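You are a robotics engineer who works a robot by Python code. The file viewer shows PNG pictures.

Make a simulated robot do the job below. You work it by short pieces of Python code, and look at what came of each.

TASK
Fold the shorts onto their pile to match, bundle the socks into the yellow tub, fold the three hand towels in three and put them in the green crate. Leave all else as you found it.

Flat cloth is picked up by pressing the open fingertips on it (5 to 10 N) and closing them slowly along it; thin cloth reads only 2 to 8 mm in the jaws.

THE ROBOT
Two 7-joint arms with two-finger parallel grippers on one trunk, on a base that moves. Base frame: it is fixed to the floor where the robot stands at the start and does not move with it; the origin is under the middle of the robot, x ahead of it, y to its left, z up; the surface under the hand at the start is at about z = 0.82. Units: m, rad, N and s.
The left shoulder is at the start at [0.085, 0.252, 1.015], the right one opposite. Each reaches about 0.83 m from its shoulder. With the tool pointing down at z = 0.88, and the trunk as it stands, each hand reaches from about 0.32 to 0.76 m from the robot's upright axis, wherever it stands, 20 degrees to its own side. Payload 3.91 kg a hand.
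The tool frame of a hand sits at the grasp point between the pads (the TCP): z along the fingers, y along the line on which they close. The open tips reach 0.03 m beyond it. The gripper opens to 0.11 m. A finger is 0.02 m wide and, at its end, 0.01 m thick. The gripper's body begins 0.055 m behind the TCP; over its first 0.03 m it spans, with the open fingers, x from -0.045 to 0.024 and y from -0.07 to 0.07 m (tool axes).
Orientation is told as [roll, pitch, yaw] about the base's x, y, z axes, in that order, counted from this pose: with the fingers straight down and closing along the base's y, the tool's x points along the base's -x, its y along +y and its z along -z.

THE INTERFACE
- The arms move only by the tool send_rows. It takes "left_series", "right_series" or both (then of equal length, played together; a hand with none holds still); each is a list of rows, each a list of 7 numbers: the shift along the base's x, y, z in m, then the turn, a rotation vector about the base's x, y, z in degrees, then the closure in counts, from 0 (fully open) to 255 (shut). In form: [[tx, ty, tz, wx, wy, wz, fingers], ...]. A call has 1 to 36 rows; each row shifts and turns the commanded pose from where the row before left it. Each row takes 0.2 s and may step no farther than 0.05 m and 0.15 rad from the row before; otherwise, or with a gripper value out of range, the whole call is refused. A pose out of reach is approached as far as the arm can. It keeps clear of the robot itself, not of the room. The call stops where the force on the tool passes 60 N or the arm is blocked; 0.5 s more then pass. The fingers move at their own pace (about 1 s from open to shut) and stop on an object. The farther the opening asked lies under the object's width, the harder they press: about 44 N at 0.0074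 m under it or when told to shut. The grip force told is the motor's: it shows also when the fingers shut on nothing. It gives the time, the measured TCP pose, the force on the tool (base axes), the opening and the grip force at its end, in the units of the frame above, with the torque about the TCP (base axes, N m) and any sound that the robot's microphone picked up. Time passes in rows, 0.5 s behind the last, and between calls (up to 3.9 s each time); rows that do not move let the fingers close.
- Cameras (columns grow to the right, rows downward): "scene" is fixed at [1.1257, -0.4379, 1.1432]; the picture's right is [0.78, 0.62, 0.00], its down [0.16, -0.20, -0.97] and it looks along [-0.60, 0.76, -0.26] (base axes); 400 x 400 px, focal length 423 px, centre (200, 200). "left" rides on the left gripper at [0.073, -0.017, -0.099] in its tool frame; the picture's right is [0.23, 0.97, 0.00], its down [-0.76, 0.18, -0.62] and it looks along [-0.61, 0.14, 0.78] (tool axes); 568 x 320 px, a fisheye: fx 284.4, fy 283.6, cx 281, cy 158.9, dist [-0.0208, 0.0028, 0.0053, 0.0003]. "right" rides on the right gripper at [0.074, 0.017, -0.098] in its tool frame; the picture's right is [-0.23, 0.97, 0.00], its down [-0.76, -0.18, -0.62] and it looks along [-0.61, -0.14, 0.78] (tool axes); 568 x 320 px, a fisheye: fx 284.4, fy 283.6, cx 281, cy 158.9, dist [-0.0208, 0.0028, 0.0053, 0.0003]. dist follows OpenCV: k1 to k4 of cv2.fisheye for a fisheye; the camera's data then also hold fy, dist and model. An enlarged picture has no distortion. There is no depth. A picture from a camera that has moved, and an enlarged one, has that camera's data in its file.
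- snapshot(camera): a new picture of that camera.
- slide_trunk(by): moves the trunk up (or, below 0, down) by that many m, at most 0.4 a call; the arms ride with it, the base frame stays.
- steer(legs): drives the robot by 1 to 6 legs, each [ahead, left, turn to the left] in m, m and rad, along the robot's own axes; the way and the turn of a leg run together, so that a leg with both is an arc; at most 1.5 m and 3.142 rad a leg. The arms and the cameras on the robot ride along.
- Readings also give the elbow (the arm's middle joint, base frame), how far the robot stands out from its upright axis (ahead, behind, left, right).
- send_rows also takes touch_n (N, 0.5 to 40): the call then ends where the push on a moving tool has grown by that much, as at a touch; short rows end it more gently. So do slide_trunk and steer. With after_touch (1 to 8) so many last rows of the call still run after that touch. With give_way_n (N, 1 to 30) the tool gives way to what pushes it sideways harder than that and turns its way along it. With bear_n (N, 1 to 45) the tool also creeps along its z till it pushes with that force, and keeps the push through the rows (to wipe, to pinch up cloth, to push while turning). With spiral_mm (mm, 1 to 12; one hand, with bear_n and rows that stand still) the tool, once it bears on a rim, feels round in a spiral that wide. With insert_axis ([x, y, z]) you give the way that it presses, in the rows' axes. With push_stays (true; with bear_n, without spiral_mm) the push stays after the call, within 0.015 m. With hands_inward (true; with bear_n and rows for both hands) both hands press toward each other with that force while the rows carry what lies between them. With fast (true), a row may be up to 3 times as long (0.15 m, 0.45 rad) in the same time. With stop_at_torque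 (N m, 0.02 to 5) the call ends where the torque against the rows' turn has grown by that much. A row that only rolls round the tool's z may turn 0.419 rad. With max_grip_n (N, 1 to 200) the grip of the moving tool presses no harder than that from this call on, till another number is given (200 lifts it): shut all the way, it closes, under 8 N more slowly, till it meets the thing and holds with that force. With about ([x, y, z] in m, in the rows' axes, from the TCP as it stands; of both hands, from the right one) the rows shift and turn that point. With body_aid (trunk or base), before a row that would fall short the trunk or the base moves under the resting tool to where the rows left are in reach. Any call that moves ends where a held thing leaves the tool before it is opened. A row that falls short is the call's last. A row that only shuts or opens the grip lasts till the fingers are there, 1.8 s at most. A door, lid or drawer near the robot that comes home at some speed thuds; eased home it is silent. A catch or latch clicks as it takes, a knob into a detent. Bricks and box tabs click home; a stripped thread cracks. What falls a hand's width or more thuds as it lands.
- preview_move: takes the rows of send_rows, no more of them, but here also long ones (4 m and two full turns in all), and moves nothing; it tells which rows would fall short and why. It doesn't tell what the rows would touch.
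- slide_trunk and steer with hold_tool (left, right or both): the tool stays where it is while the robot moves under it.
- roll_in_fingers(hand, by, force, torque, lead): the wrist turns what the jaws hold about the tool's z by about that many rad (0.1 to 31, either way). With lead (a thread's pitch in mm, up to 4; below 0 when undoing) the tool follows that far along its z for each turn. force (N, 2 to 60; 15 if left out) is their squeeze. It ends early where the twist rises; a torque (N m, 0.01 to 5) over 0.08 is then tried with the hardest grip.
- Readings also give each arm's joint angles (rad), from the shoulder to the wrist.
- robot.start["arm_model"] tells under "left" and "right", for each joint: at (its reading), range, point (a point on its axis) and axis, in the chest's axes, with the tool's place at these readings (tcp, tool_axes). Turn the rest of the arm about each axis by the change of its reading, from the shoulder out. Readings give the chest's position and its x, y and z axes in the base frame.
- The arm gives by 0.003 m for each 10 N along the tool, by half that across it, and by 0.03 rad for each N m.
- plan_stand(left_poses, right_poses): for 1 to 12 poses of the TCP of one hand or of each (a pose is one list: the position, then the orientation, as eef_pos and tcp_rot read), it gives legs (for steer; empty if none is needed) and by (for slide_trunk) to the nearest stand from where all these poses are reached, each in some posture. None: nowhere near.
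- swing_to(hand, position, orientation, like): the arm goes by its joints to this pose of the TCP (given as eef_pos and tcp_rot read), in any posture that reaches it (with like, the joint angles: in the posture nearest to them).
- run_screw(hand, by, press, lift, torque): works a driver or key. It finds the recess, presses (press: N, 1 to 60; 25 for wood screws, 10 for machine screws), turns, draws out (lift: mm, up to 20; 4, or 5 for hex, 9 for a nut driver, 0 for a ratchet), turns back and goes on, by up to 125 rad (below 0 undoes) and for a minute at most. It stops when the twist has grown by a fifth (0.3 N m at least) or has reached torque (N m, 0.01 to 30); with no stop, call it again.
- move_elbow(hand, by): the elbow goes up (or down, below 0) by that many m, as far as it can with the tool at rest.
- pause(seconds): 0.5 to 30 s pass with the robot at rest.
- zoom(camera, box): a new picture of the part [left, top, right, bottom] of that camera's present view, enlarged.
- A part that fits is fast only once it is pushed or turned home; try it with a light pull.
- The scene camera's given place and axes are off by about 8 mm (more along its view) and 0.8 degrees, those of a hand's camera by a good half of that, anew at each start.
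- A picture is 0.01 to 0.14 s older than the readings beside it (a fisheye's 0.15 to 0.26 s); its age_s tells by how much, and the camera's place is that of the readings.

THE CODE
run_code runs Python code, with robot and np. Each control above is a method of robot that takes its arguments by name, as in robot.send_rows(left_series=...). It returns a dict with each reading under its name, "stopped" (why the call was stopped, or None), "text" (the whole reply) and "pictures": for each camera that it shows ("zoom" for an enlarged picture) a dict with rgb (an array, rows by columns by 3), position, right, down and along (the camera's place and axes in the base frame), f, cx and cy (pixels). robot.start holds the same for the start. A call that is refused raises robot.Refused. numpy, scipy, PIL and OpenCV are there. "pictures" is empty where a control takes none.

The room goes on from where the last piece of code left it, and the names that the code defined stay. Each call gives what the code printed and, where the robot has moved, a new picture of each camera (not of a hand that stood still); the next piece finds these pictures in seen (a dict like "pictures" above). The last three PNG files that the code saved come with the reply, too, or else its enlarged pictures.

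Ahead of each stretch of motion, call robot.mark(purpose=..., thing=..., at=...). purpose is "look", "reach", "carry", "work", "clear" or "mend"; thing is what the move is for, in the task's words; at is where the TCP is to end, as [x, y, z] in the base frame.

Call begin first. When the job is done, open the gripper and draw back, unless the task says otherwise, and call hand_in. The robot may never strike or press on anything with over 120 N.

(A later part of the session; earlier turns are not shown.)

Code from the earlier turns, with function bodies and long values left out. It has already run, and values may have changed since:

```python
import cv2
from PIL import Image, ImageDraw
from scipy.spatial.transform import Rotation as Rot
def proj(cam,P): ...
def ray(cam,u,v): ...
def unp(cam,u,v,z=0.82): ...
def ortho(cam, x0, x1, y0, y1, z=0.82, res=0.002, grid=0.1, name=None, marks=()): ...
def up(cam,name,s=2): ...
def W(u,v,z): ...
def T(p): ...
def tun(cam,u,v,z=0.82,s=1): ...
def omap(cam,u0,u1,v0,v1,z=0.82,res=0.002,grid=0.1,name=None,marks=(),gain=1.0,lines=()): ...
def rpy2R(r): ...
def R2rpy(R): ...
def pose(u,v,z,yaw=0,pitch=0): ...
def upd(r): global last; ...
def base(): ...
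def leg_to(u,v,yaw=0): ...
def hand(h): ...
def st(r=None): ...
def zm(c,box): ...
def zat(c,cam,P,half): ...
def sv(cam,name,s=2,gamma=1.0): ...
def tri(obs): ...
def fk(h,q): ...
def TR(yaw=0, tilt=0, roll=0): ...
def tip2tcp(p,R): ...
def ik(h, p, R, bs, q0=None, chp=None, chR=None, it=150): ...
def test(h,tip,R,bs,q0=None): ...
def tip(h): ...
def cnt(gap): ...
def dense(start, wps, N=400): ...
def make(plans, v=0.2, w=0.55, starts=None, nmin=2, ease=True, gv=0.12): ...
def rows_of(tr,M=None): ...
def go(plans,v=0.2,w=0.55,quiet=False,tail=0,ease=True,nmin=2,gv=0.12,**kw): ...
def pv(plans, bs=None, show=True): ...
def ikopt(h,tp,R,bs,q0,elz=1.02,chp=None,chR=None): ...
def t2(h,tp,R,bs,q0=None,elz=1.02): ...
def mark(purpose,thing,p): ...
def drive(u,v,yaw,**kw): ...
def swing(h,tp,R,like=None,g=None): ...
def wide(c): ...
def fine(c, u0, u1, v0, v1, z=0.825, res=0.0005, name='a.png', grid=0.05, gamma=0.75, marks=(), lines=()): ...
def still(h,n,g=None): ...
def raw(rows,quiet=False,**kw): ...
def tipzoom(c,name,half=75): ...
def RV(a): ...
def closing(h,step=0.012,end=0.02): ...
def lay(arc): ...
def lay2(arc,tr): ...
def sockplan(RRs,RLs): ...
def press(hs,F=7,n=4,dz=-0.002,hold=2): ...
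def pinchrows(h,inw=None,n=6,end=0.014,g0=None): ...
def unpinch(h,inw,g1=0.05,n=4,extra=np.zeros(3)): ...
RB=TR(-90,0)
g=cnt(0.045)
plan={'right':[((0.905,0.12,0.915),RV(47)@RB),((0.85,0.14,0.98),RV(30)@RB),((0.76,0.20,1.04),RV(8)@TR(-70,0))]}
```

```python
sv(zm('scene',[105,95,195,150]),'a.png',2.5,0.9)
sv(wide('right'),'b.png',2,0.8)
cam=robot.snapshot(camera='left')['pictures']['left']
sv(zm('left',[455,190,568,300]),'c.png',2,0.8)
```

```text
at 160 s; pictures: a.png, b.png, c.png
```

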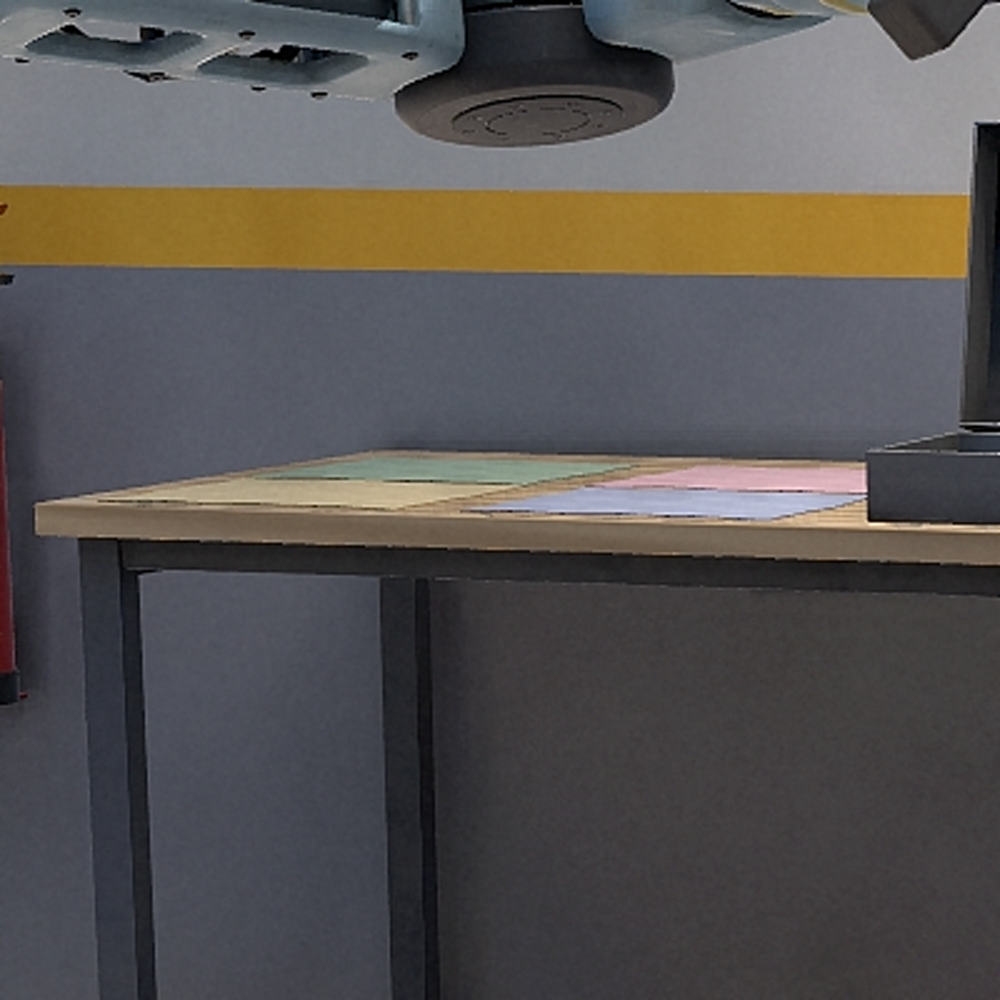

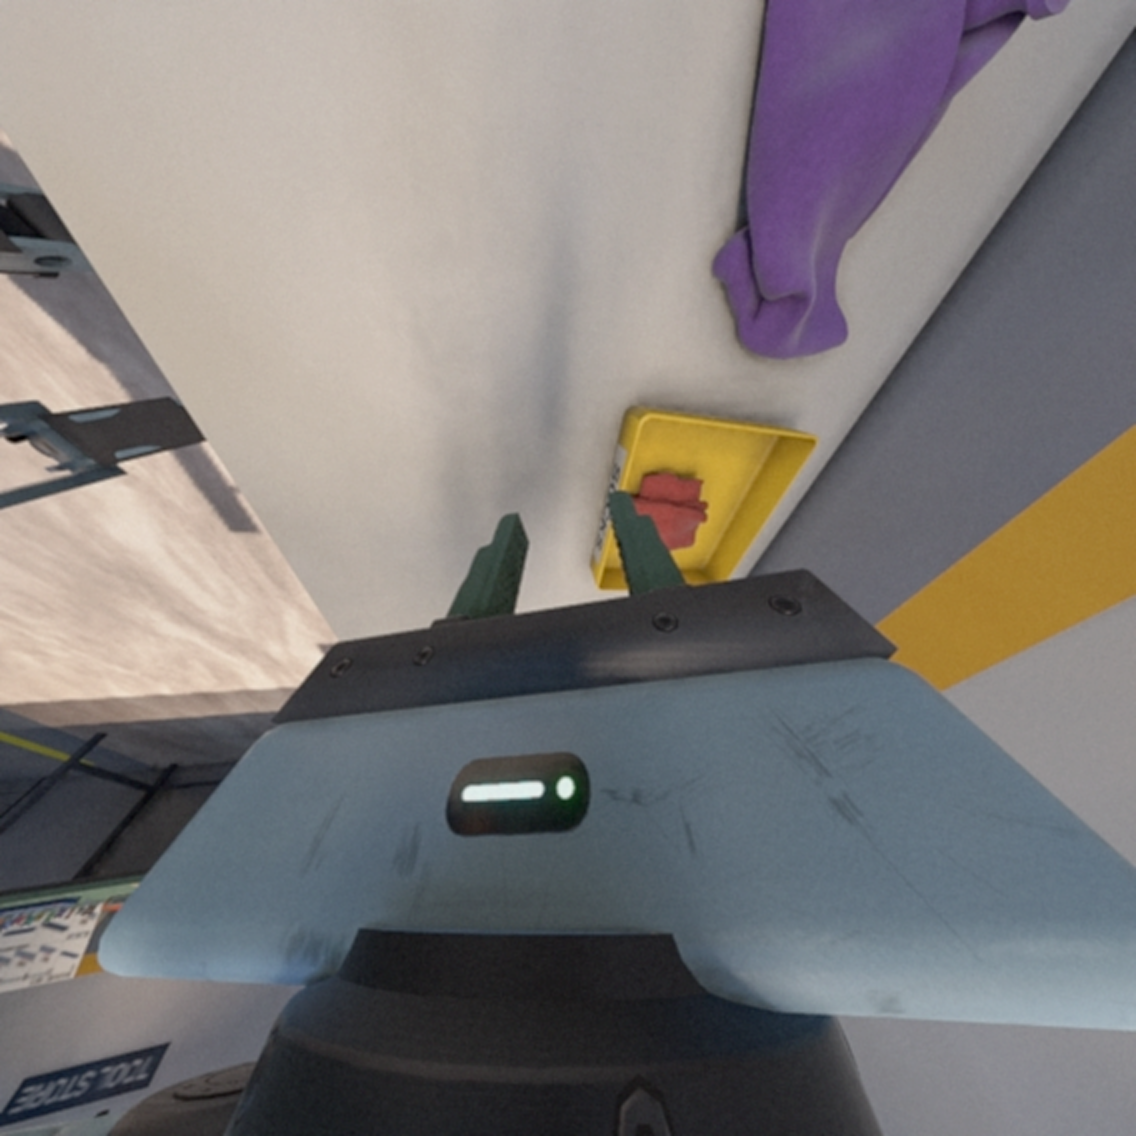

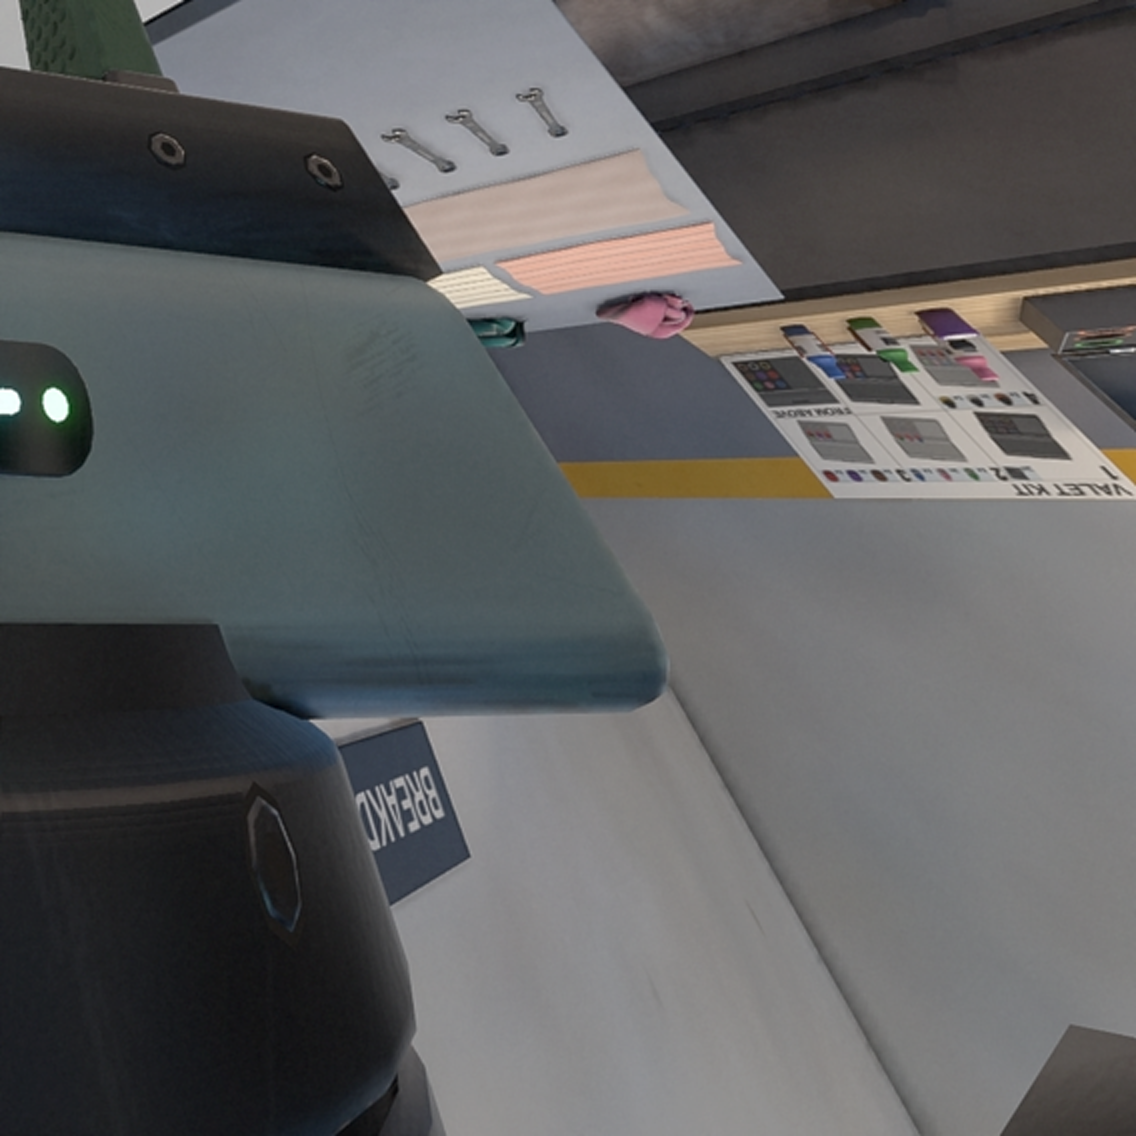

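```python
mark('look','hand towels',(0.62,-0.33,1.32))
plan={'right':[((0.68,-0.05,1.16),TR(-72,25)),((0.60,-0.36,1.30),TR(-78,52))],'left':[((0.54,0.68,1.15),TR(45,25)),((0.56,0.80,1.28),TR(62,48))]}
if 'every row' in pv(plan): go(plan,v=0.24,w=0.7)
def flip(cam,name,s=2,gamma=0.85):
    im=(255*(cam['rgb']/255.)**gamma).astype(np.uint8)[::-1,::-1]
    Image.fromarray(cv2.resize(im,None,fx=s,fy=s,interpolation=cv2.INTER_CUBIC)).save(name)
flip(wide('right'),'a.png'); flip(wide('left'),'b.png')
```

```text
right hand would fall short: row 2 (row 2: joint 1, 6 at its end (1 is at the shoulder); short by 0.241 m and 0.349 rad; another posture of the arm reaches the last pose; with body_aid the robot looks for a place from which the rows are in reach)
at 160 s; pictures: scene, a.png, b.png
```

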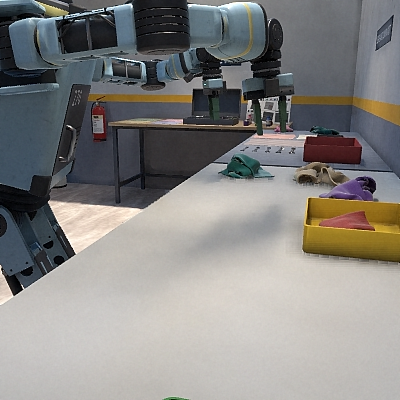

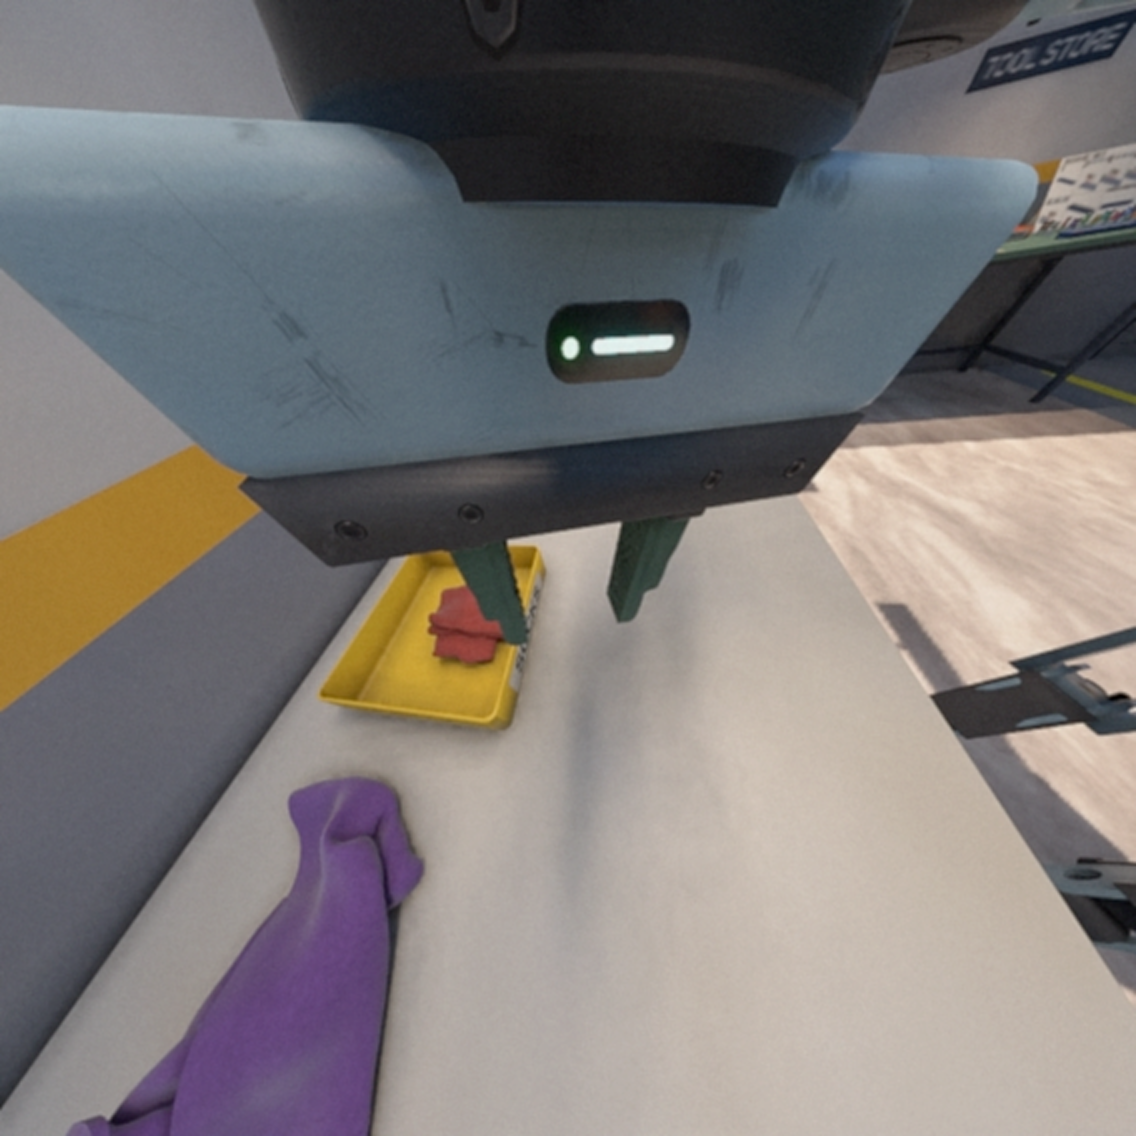

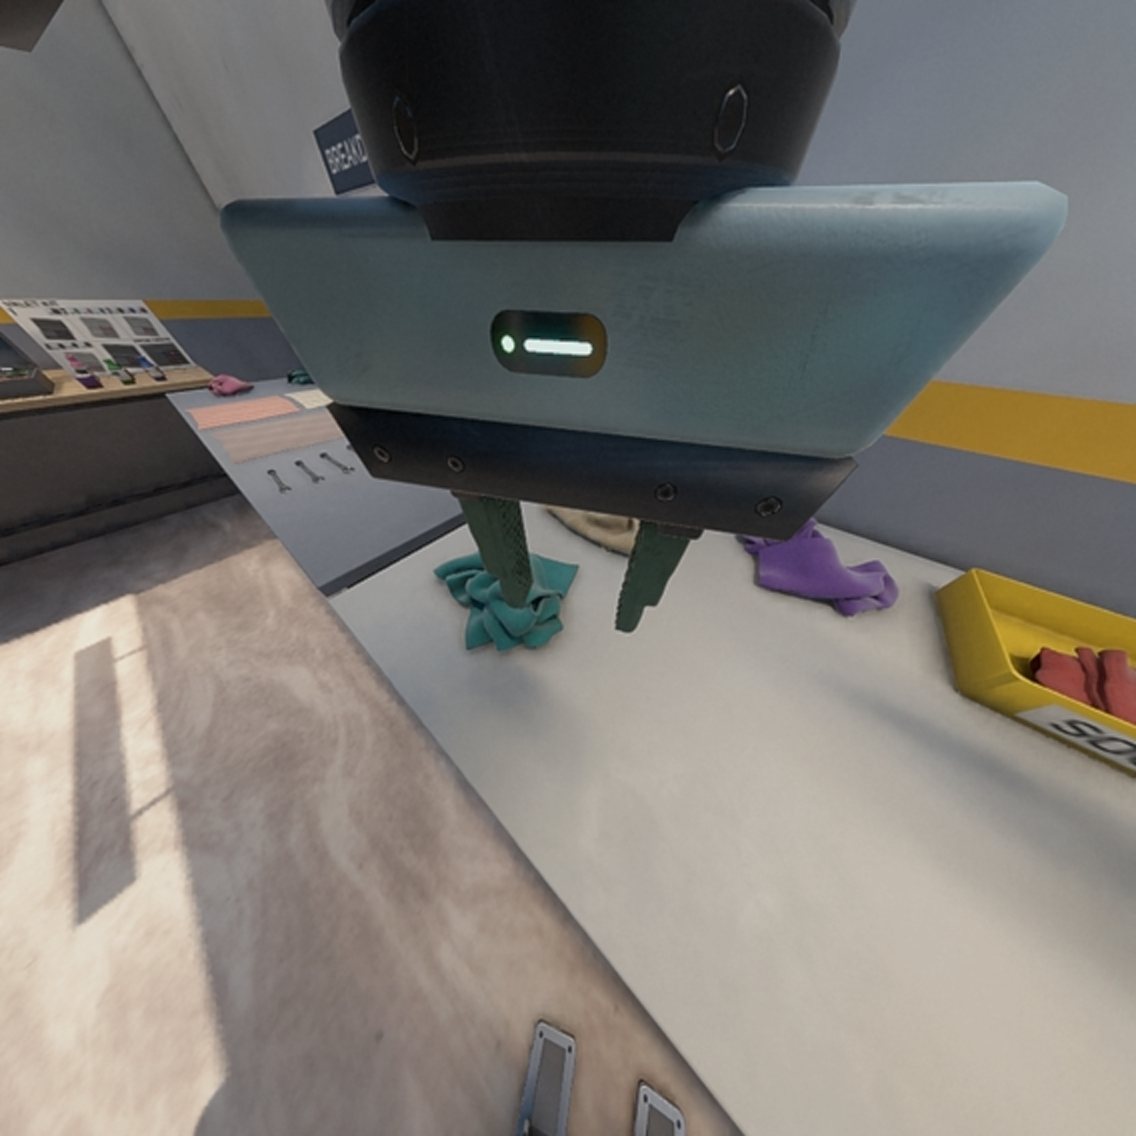

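```python
Lp=[((0.54,0.68,1.15),TR(45,25)),((0.56,0.80,1.28),TR(62,48))]
ok=None
for mid,end in [(((0.70,-0.2,1.12),TR(-50,15)),((0.58,-0.62,1.28),TR(-70,50))),(((0.70,-0.2,1.12),TR(-40,15)),((0.62,-0.58,1.25),TR(-60,48))),(((0.70,-0.2,1.12),TR(-30,20)),((0.68,-0.55,1.25),TR(-48,52)))]:
    plan={'right':[mid,end],'left':Lp}
    if 'every row' in pv(plan): ok=plan; break
if ok:
    mark('look','hand towels',ok['right'][-1][0]); go(ok,v=0.24,w=0.7)
    flip(wide('right'),'a.png'); flip(wide('left'),'b.png')
```

```text
every row is in reach
NOTE ["left joints allow a turn about the tool's z of: [4.363, -1.92]", "right joints allow a turn about the tool's z of: [5.585, -0.698]"]
rows 20
t 164.9 stopped None base [0.132 0.199 0.352] trunk [-0.473, 0.041]
left [0.5501 0.7804 1.2991] rpy [  0.3 -48.   61.6] F [ 0.5 -0.4  0.4] gap 0.0495 gf 0.1 elbow [0.23 0.74 1.28] q [ 2.07  0.83 -1.24  1.55  0.84 -1.84  1.16]
right [ 0.5721 -0.5989  1.2986] rpy [  0.  -49.9 -69.7] F [0.2 0.  0.1] gap 0.0453 gf 0.1 elbow [ 0.3  -0.36  1.23] q [ 1.94  1.86 -0.92  1.29 -2.48  1.61 -2.5 ]
at 165 s; pictures: scene, right, left, a.png, b.png
```

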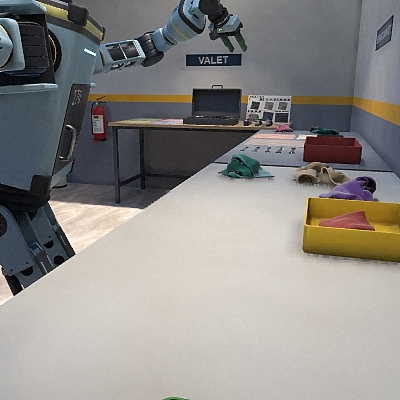

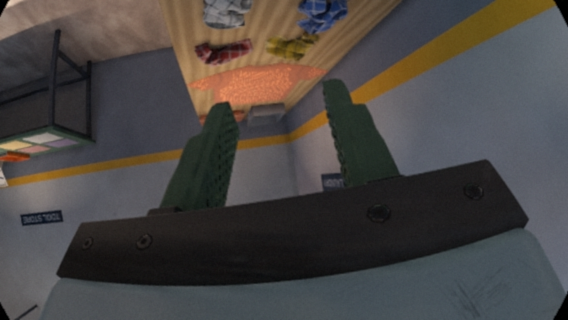

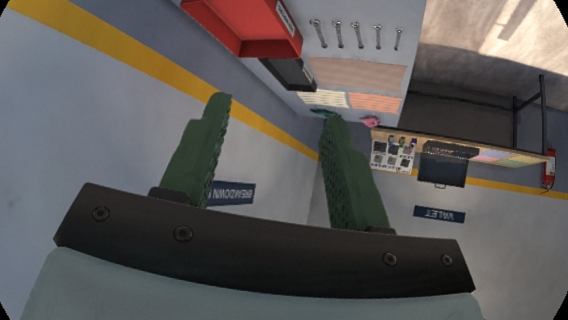

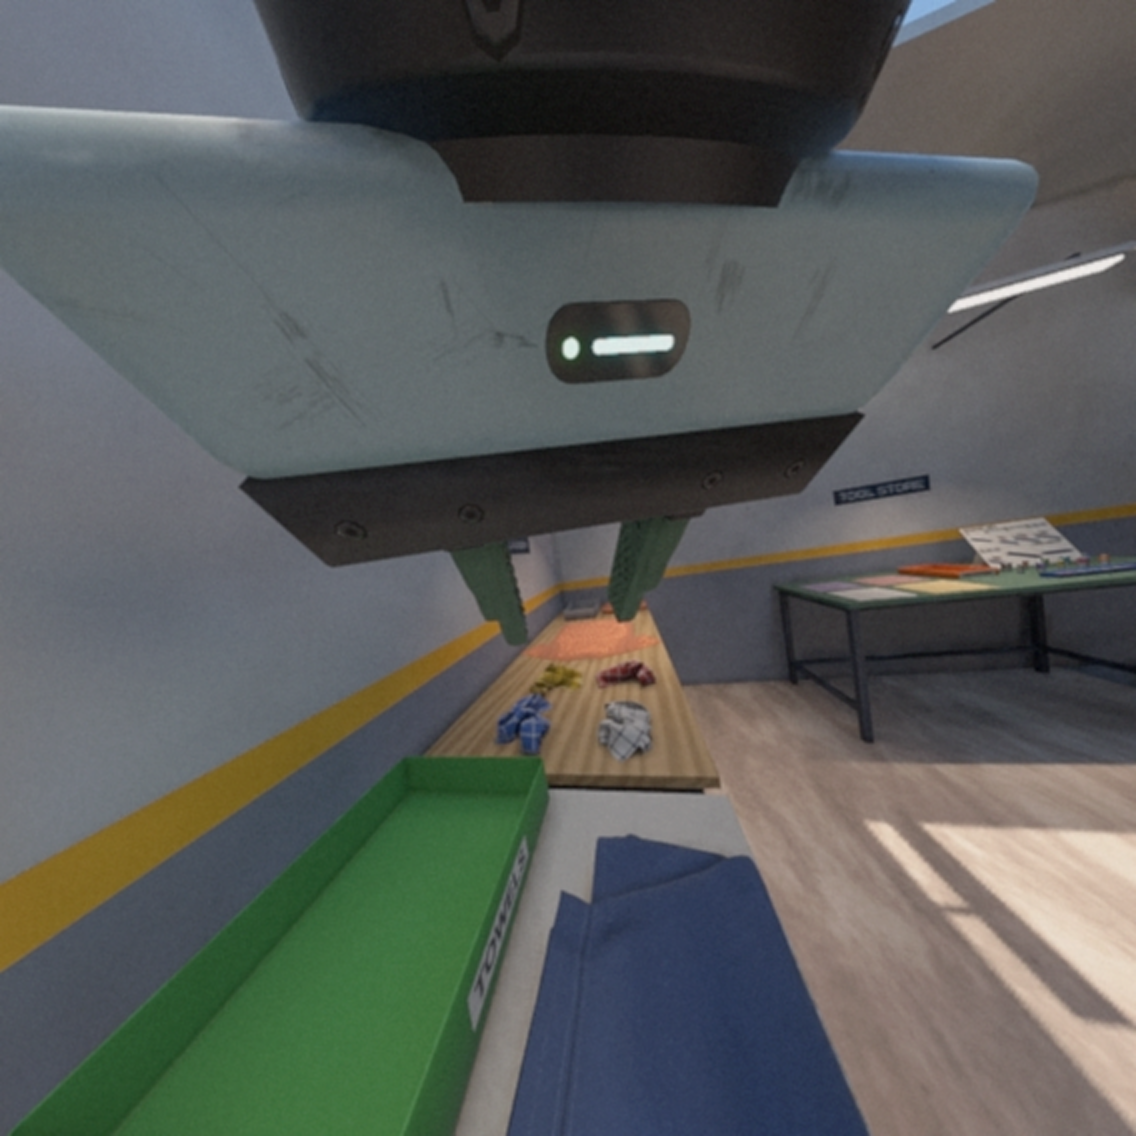

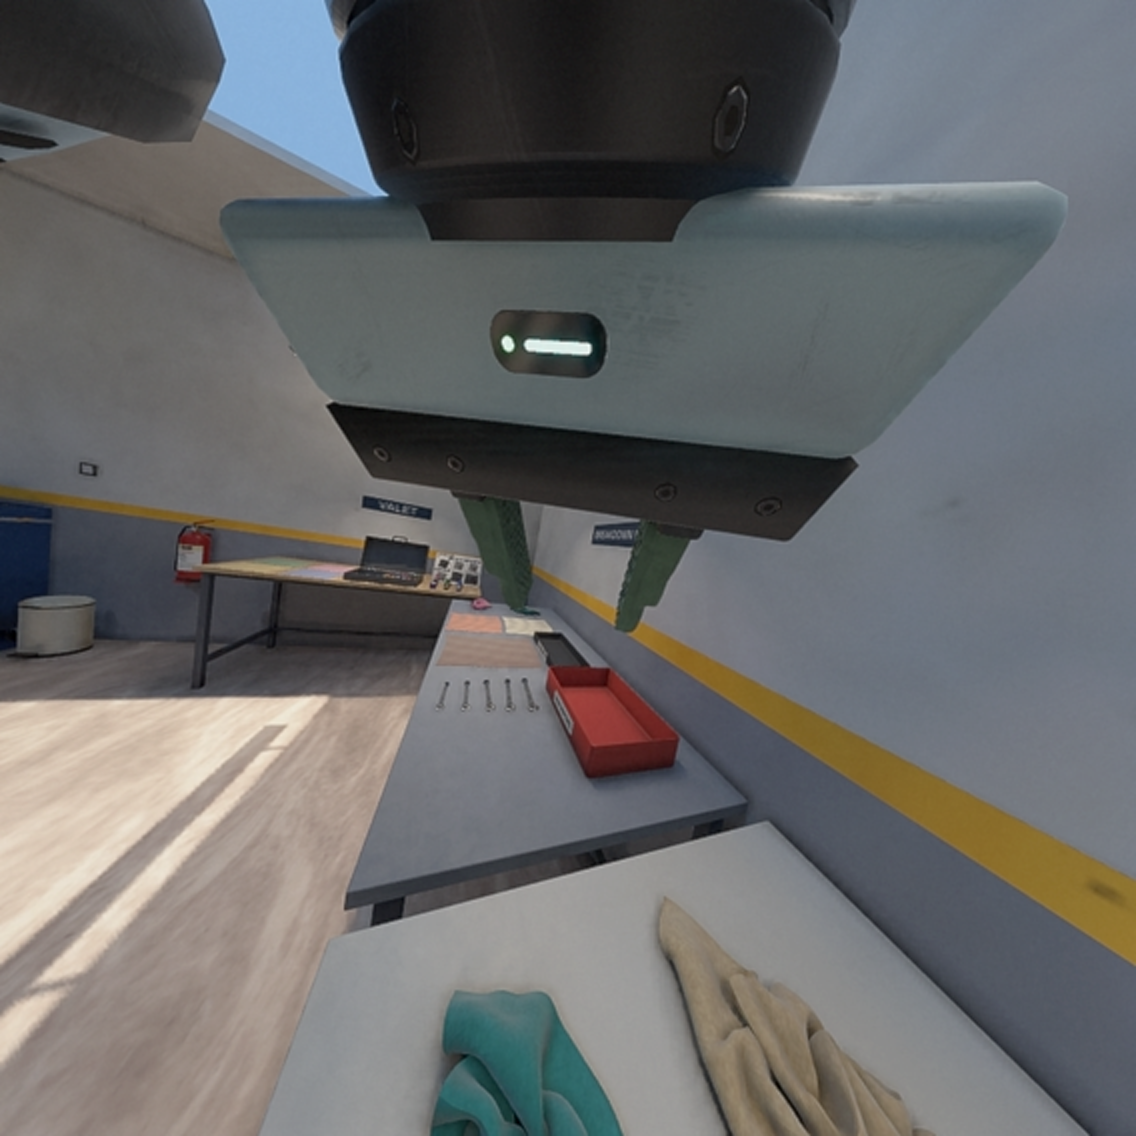

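```python
flip(zm('left',[250,0,420,140]),'a.png'); flip(zm('right',[170,0,350,150]),'b.png')
sv(zm('scene',[215,140,385,215]),'c.png',3,0.9)
```

```text
at 165 s; pictures: a.png, b.png, c.png
```

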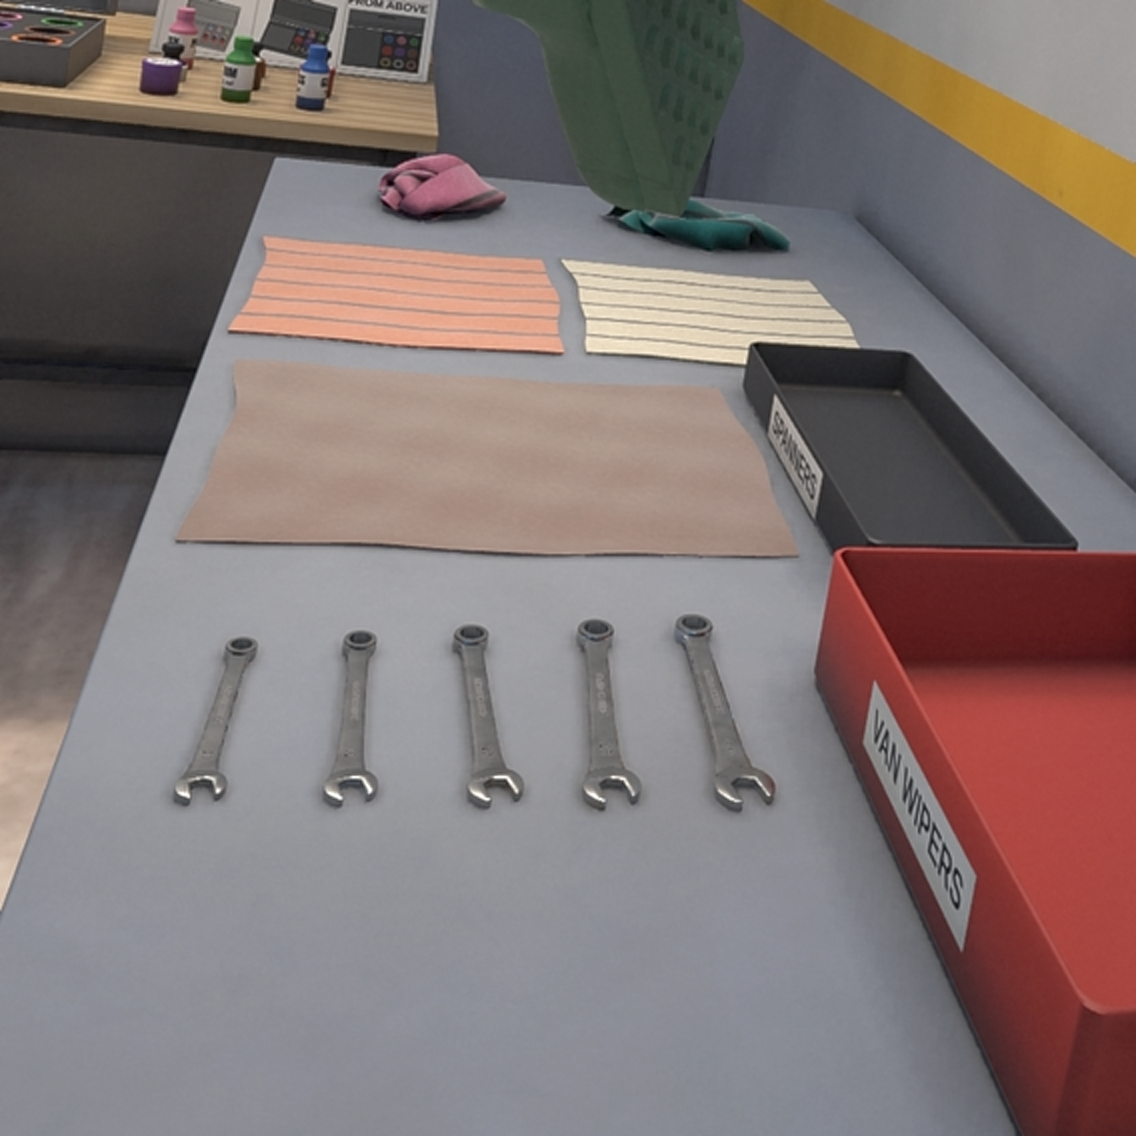

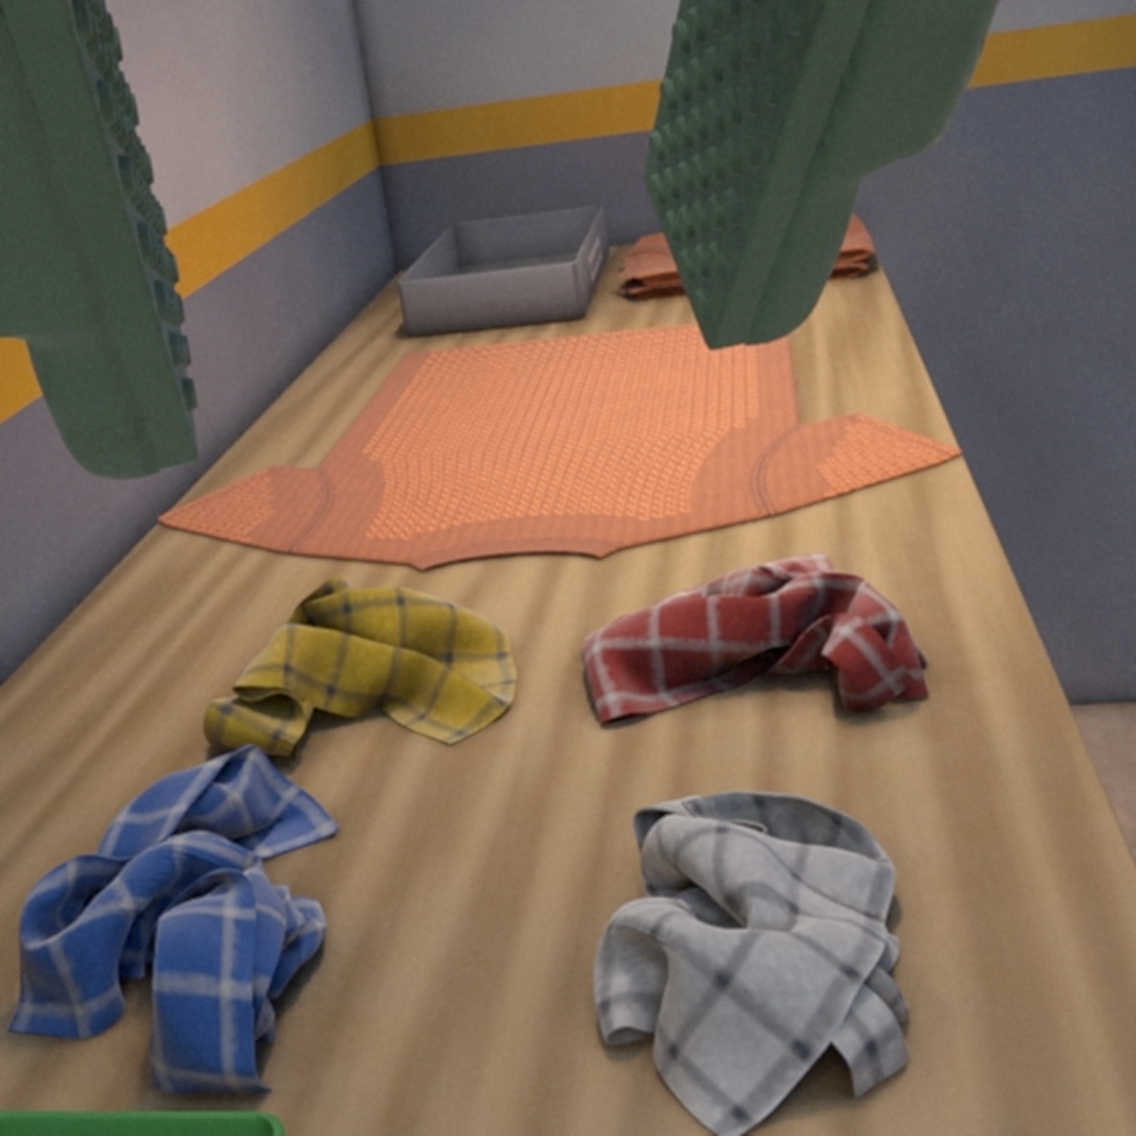

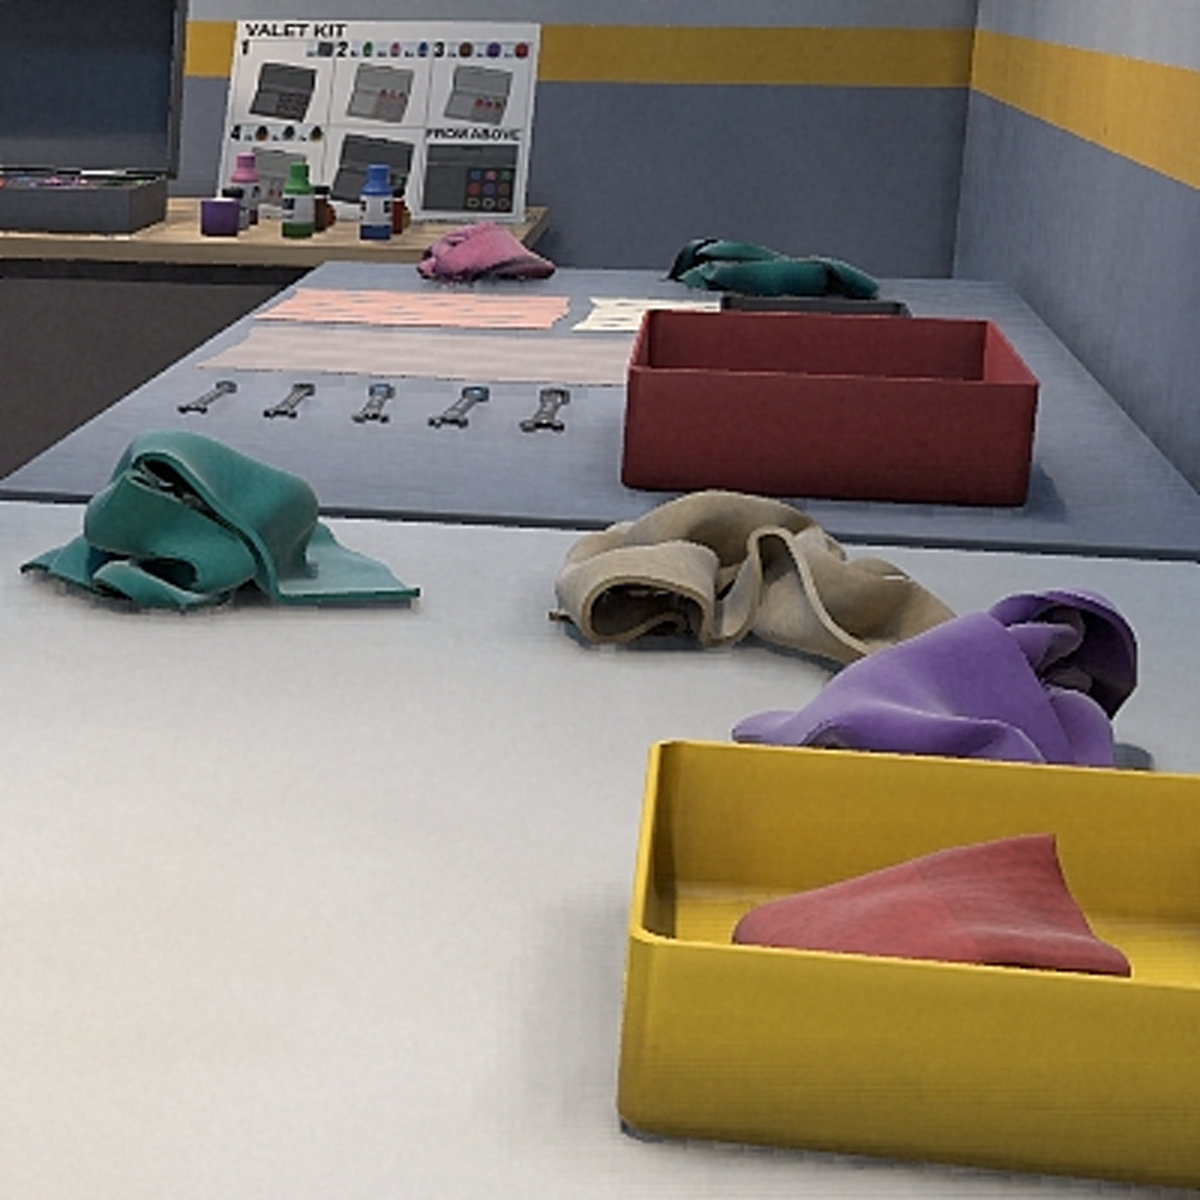

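```python
mark('reach','hand towels',(0.56,0.80,1.07))
B=(0.14,0.58,10)
# hand targets in table axes, given for the new stand; move them first relative to the robot
def rel(tp,R,B):
    ub,vb,yb=base(); D=Rot.from_euler('z',yb-np.radians(B[2])).as_matrix()
    return (D@(np.array(tp)-[B[0],B[1],0])+[ub,vb,0],D@R)
plan={'left':[((0.52,0.62,1.16),TR(30,20)),rel((0.56,0.82,1.04),TR(0,0),B)],'right':[((0.62,-0.25,1.14),TR(-30,20)),rel((0.60,0.48,1.02),TR(40,15),B)]}
if 'every row' in pv(plan):
    go(plan,v=0.28,w=0.8,quiet=True); drive(*B); st()
    fine('left',0.42,0.8,0.6,0.98,name='a.png',res=0.00035,z=0.84,gamma=0.7)
    fine('right',0.42,0.8,0.6,0.98,name='b.png',res=0.00035,z=0.84,gamma=0.7)
```

```text
every row is in reach
NOTE ["left joints allow a turn about the tool's z of: [4.014, -1.92]", "right joints allow a turn about the tool's z of: [5.411, -0.524]"]
t 173.2 stopped None base [0.146 0.586 0.172] trunk [-0.473, 0.041]
left [0.5602 0.828  1.07  ] rpy [0.1 0.  0. ] F [-0.7  0.2 -0.3] gap 0.0495 gf 0.1 elbow [0.38 1.07 1.21] q [ 1.81  0.67 -1.38  1.87  1.58 -1.74  1.02]
right [0.5936 0.4838 1.0499] rpy [ -0.1 -15.2  39.5] F [ 0.   0.1 -0.2] gap 0.0453 gf 0.0 elbow [0.49 0.15 1.19] q [ 1.73  0.87 -1.37  2.17 -1.77  1.51 -2.37]
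at 173 s; pictures: scene, right, left, a.png, b.png
```

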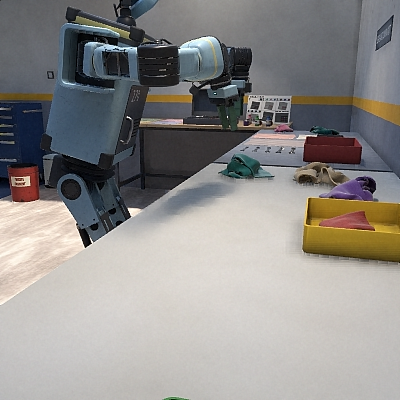

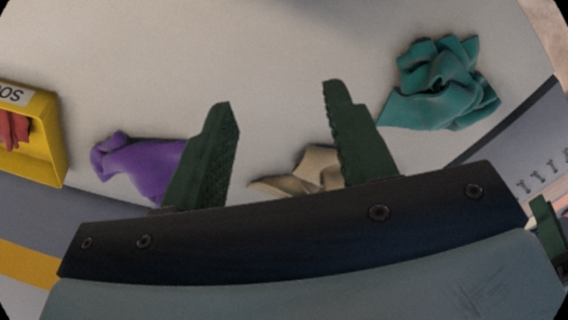

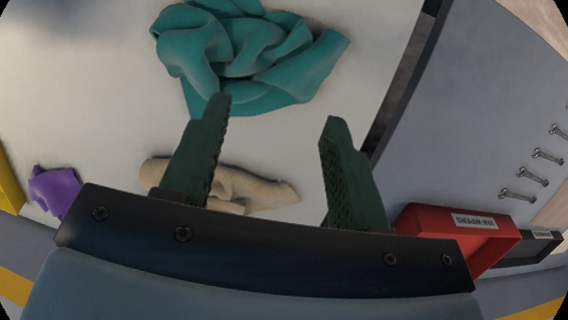

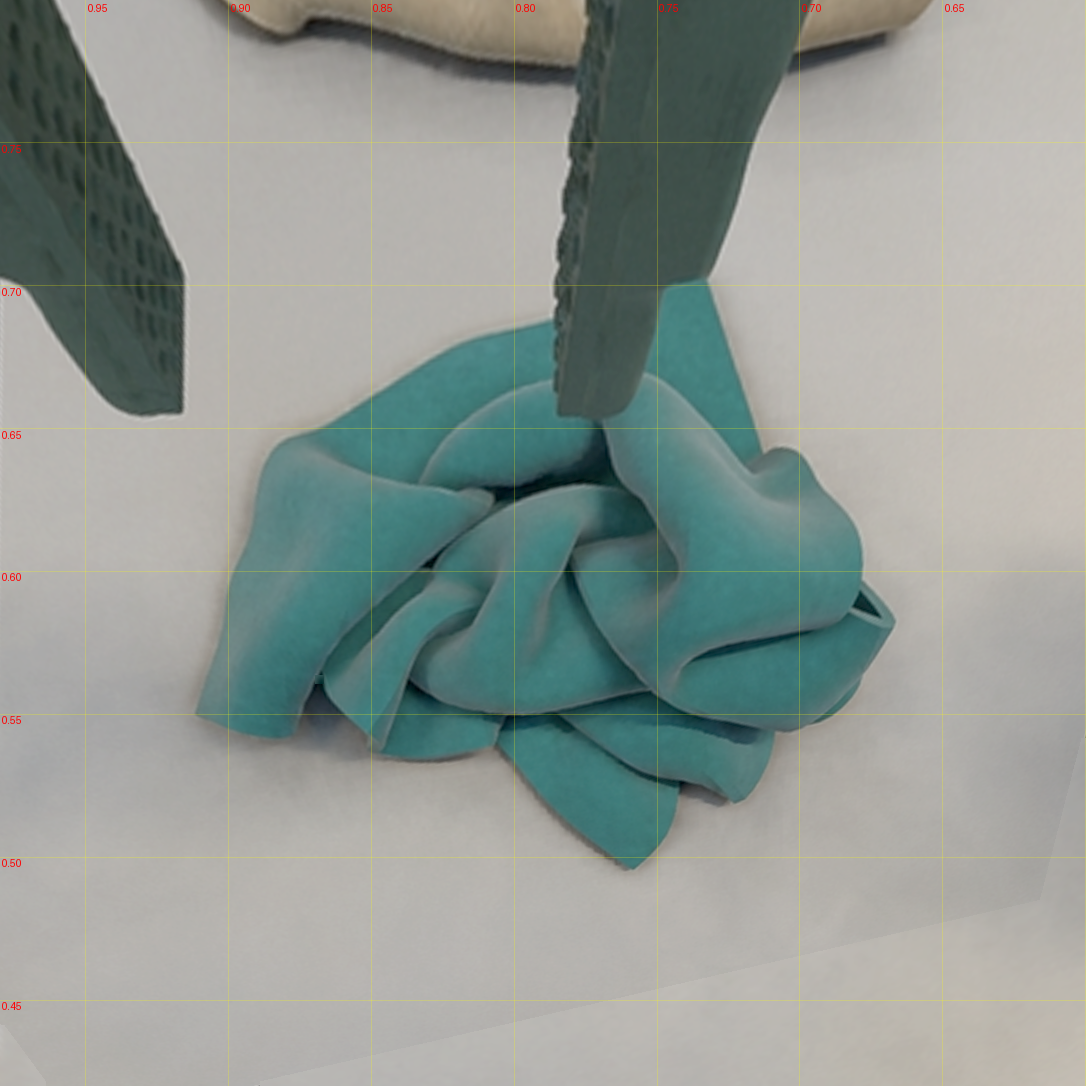

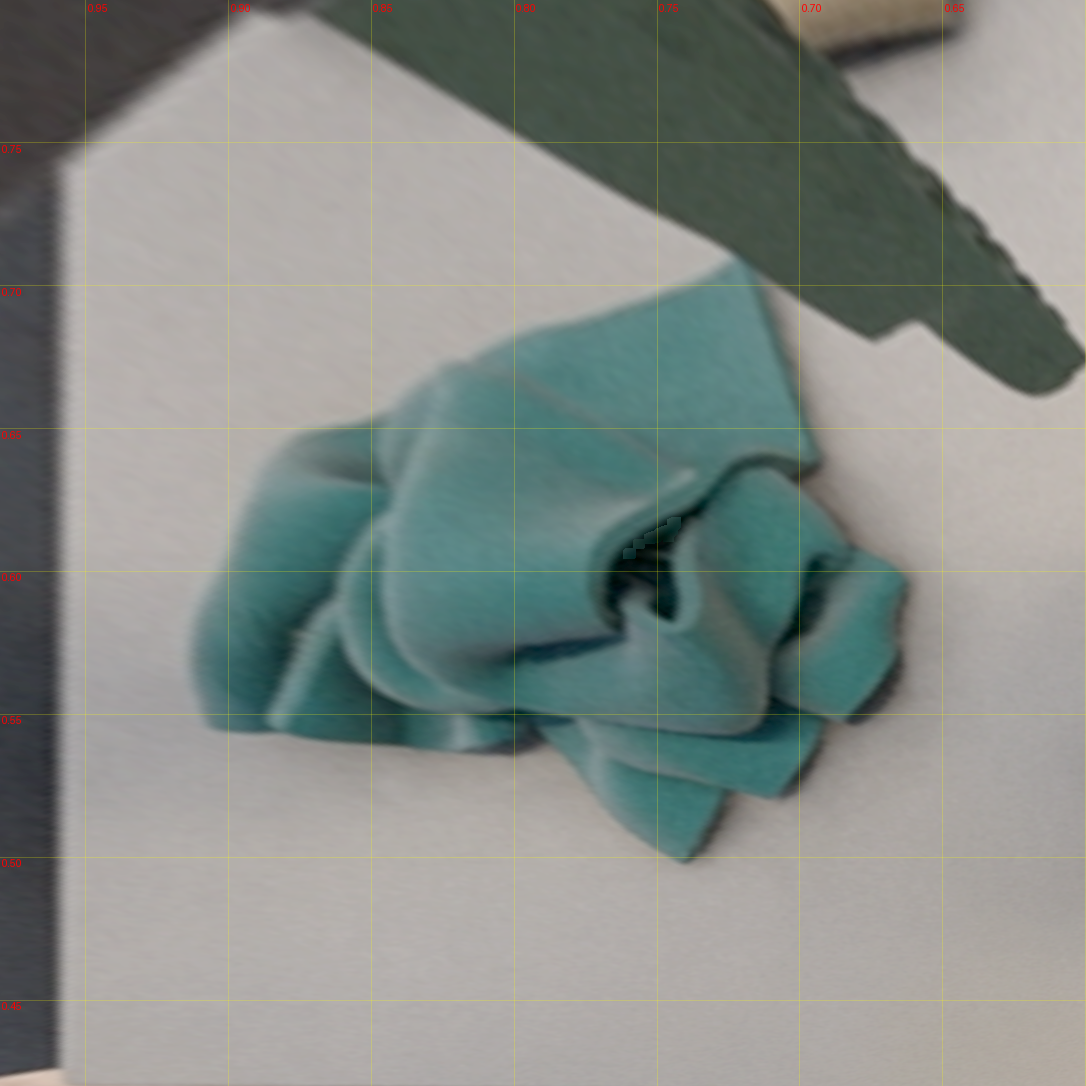

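```python
def zp(c,p,half,name,s=1.8,gamma=0.65,fl=True):
    cam=robot.snapshot(camera=c)['pictures'][c]; u,v=proj(cam,W(*p)); Hh,Ww=cam['rgb'].shape[:2]
    z=zm(c,[max(0,u-half),max(0,v-half),min(Ww,u+half),min(Hh,v+half)])
    (flip if fl and c!='scene' else sv)(z,name,s,gamma); return z
zA=zp('left',(0.58,0.88,0.83),45,'a.png'); zB=zp('right',(0.58,0.80,0.84),55,'b.png')
```

```text
at 173 s; pictures: a.png, b.png
```

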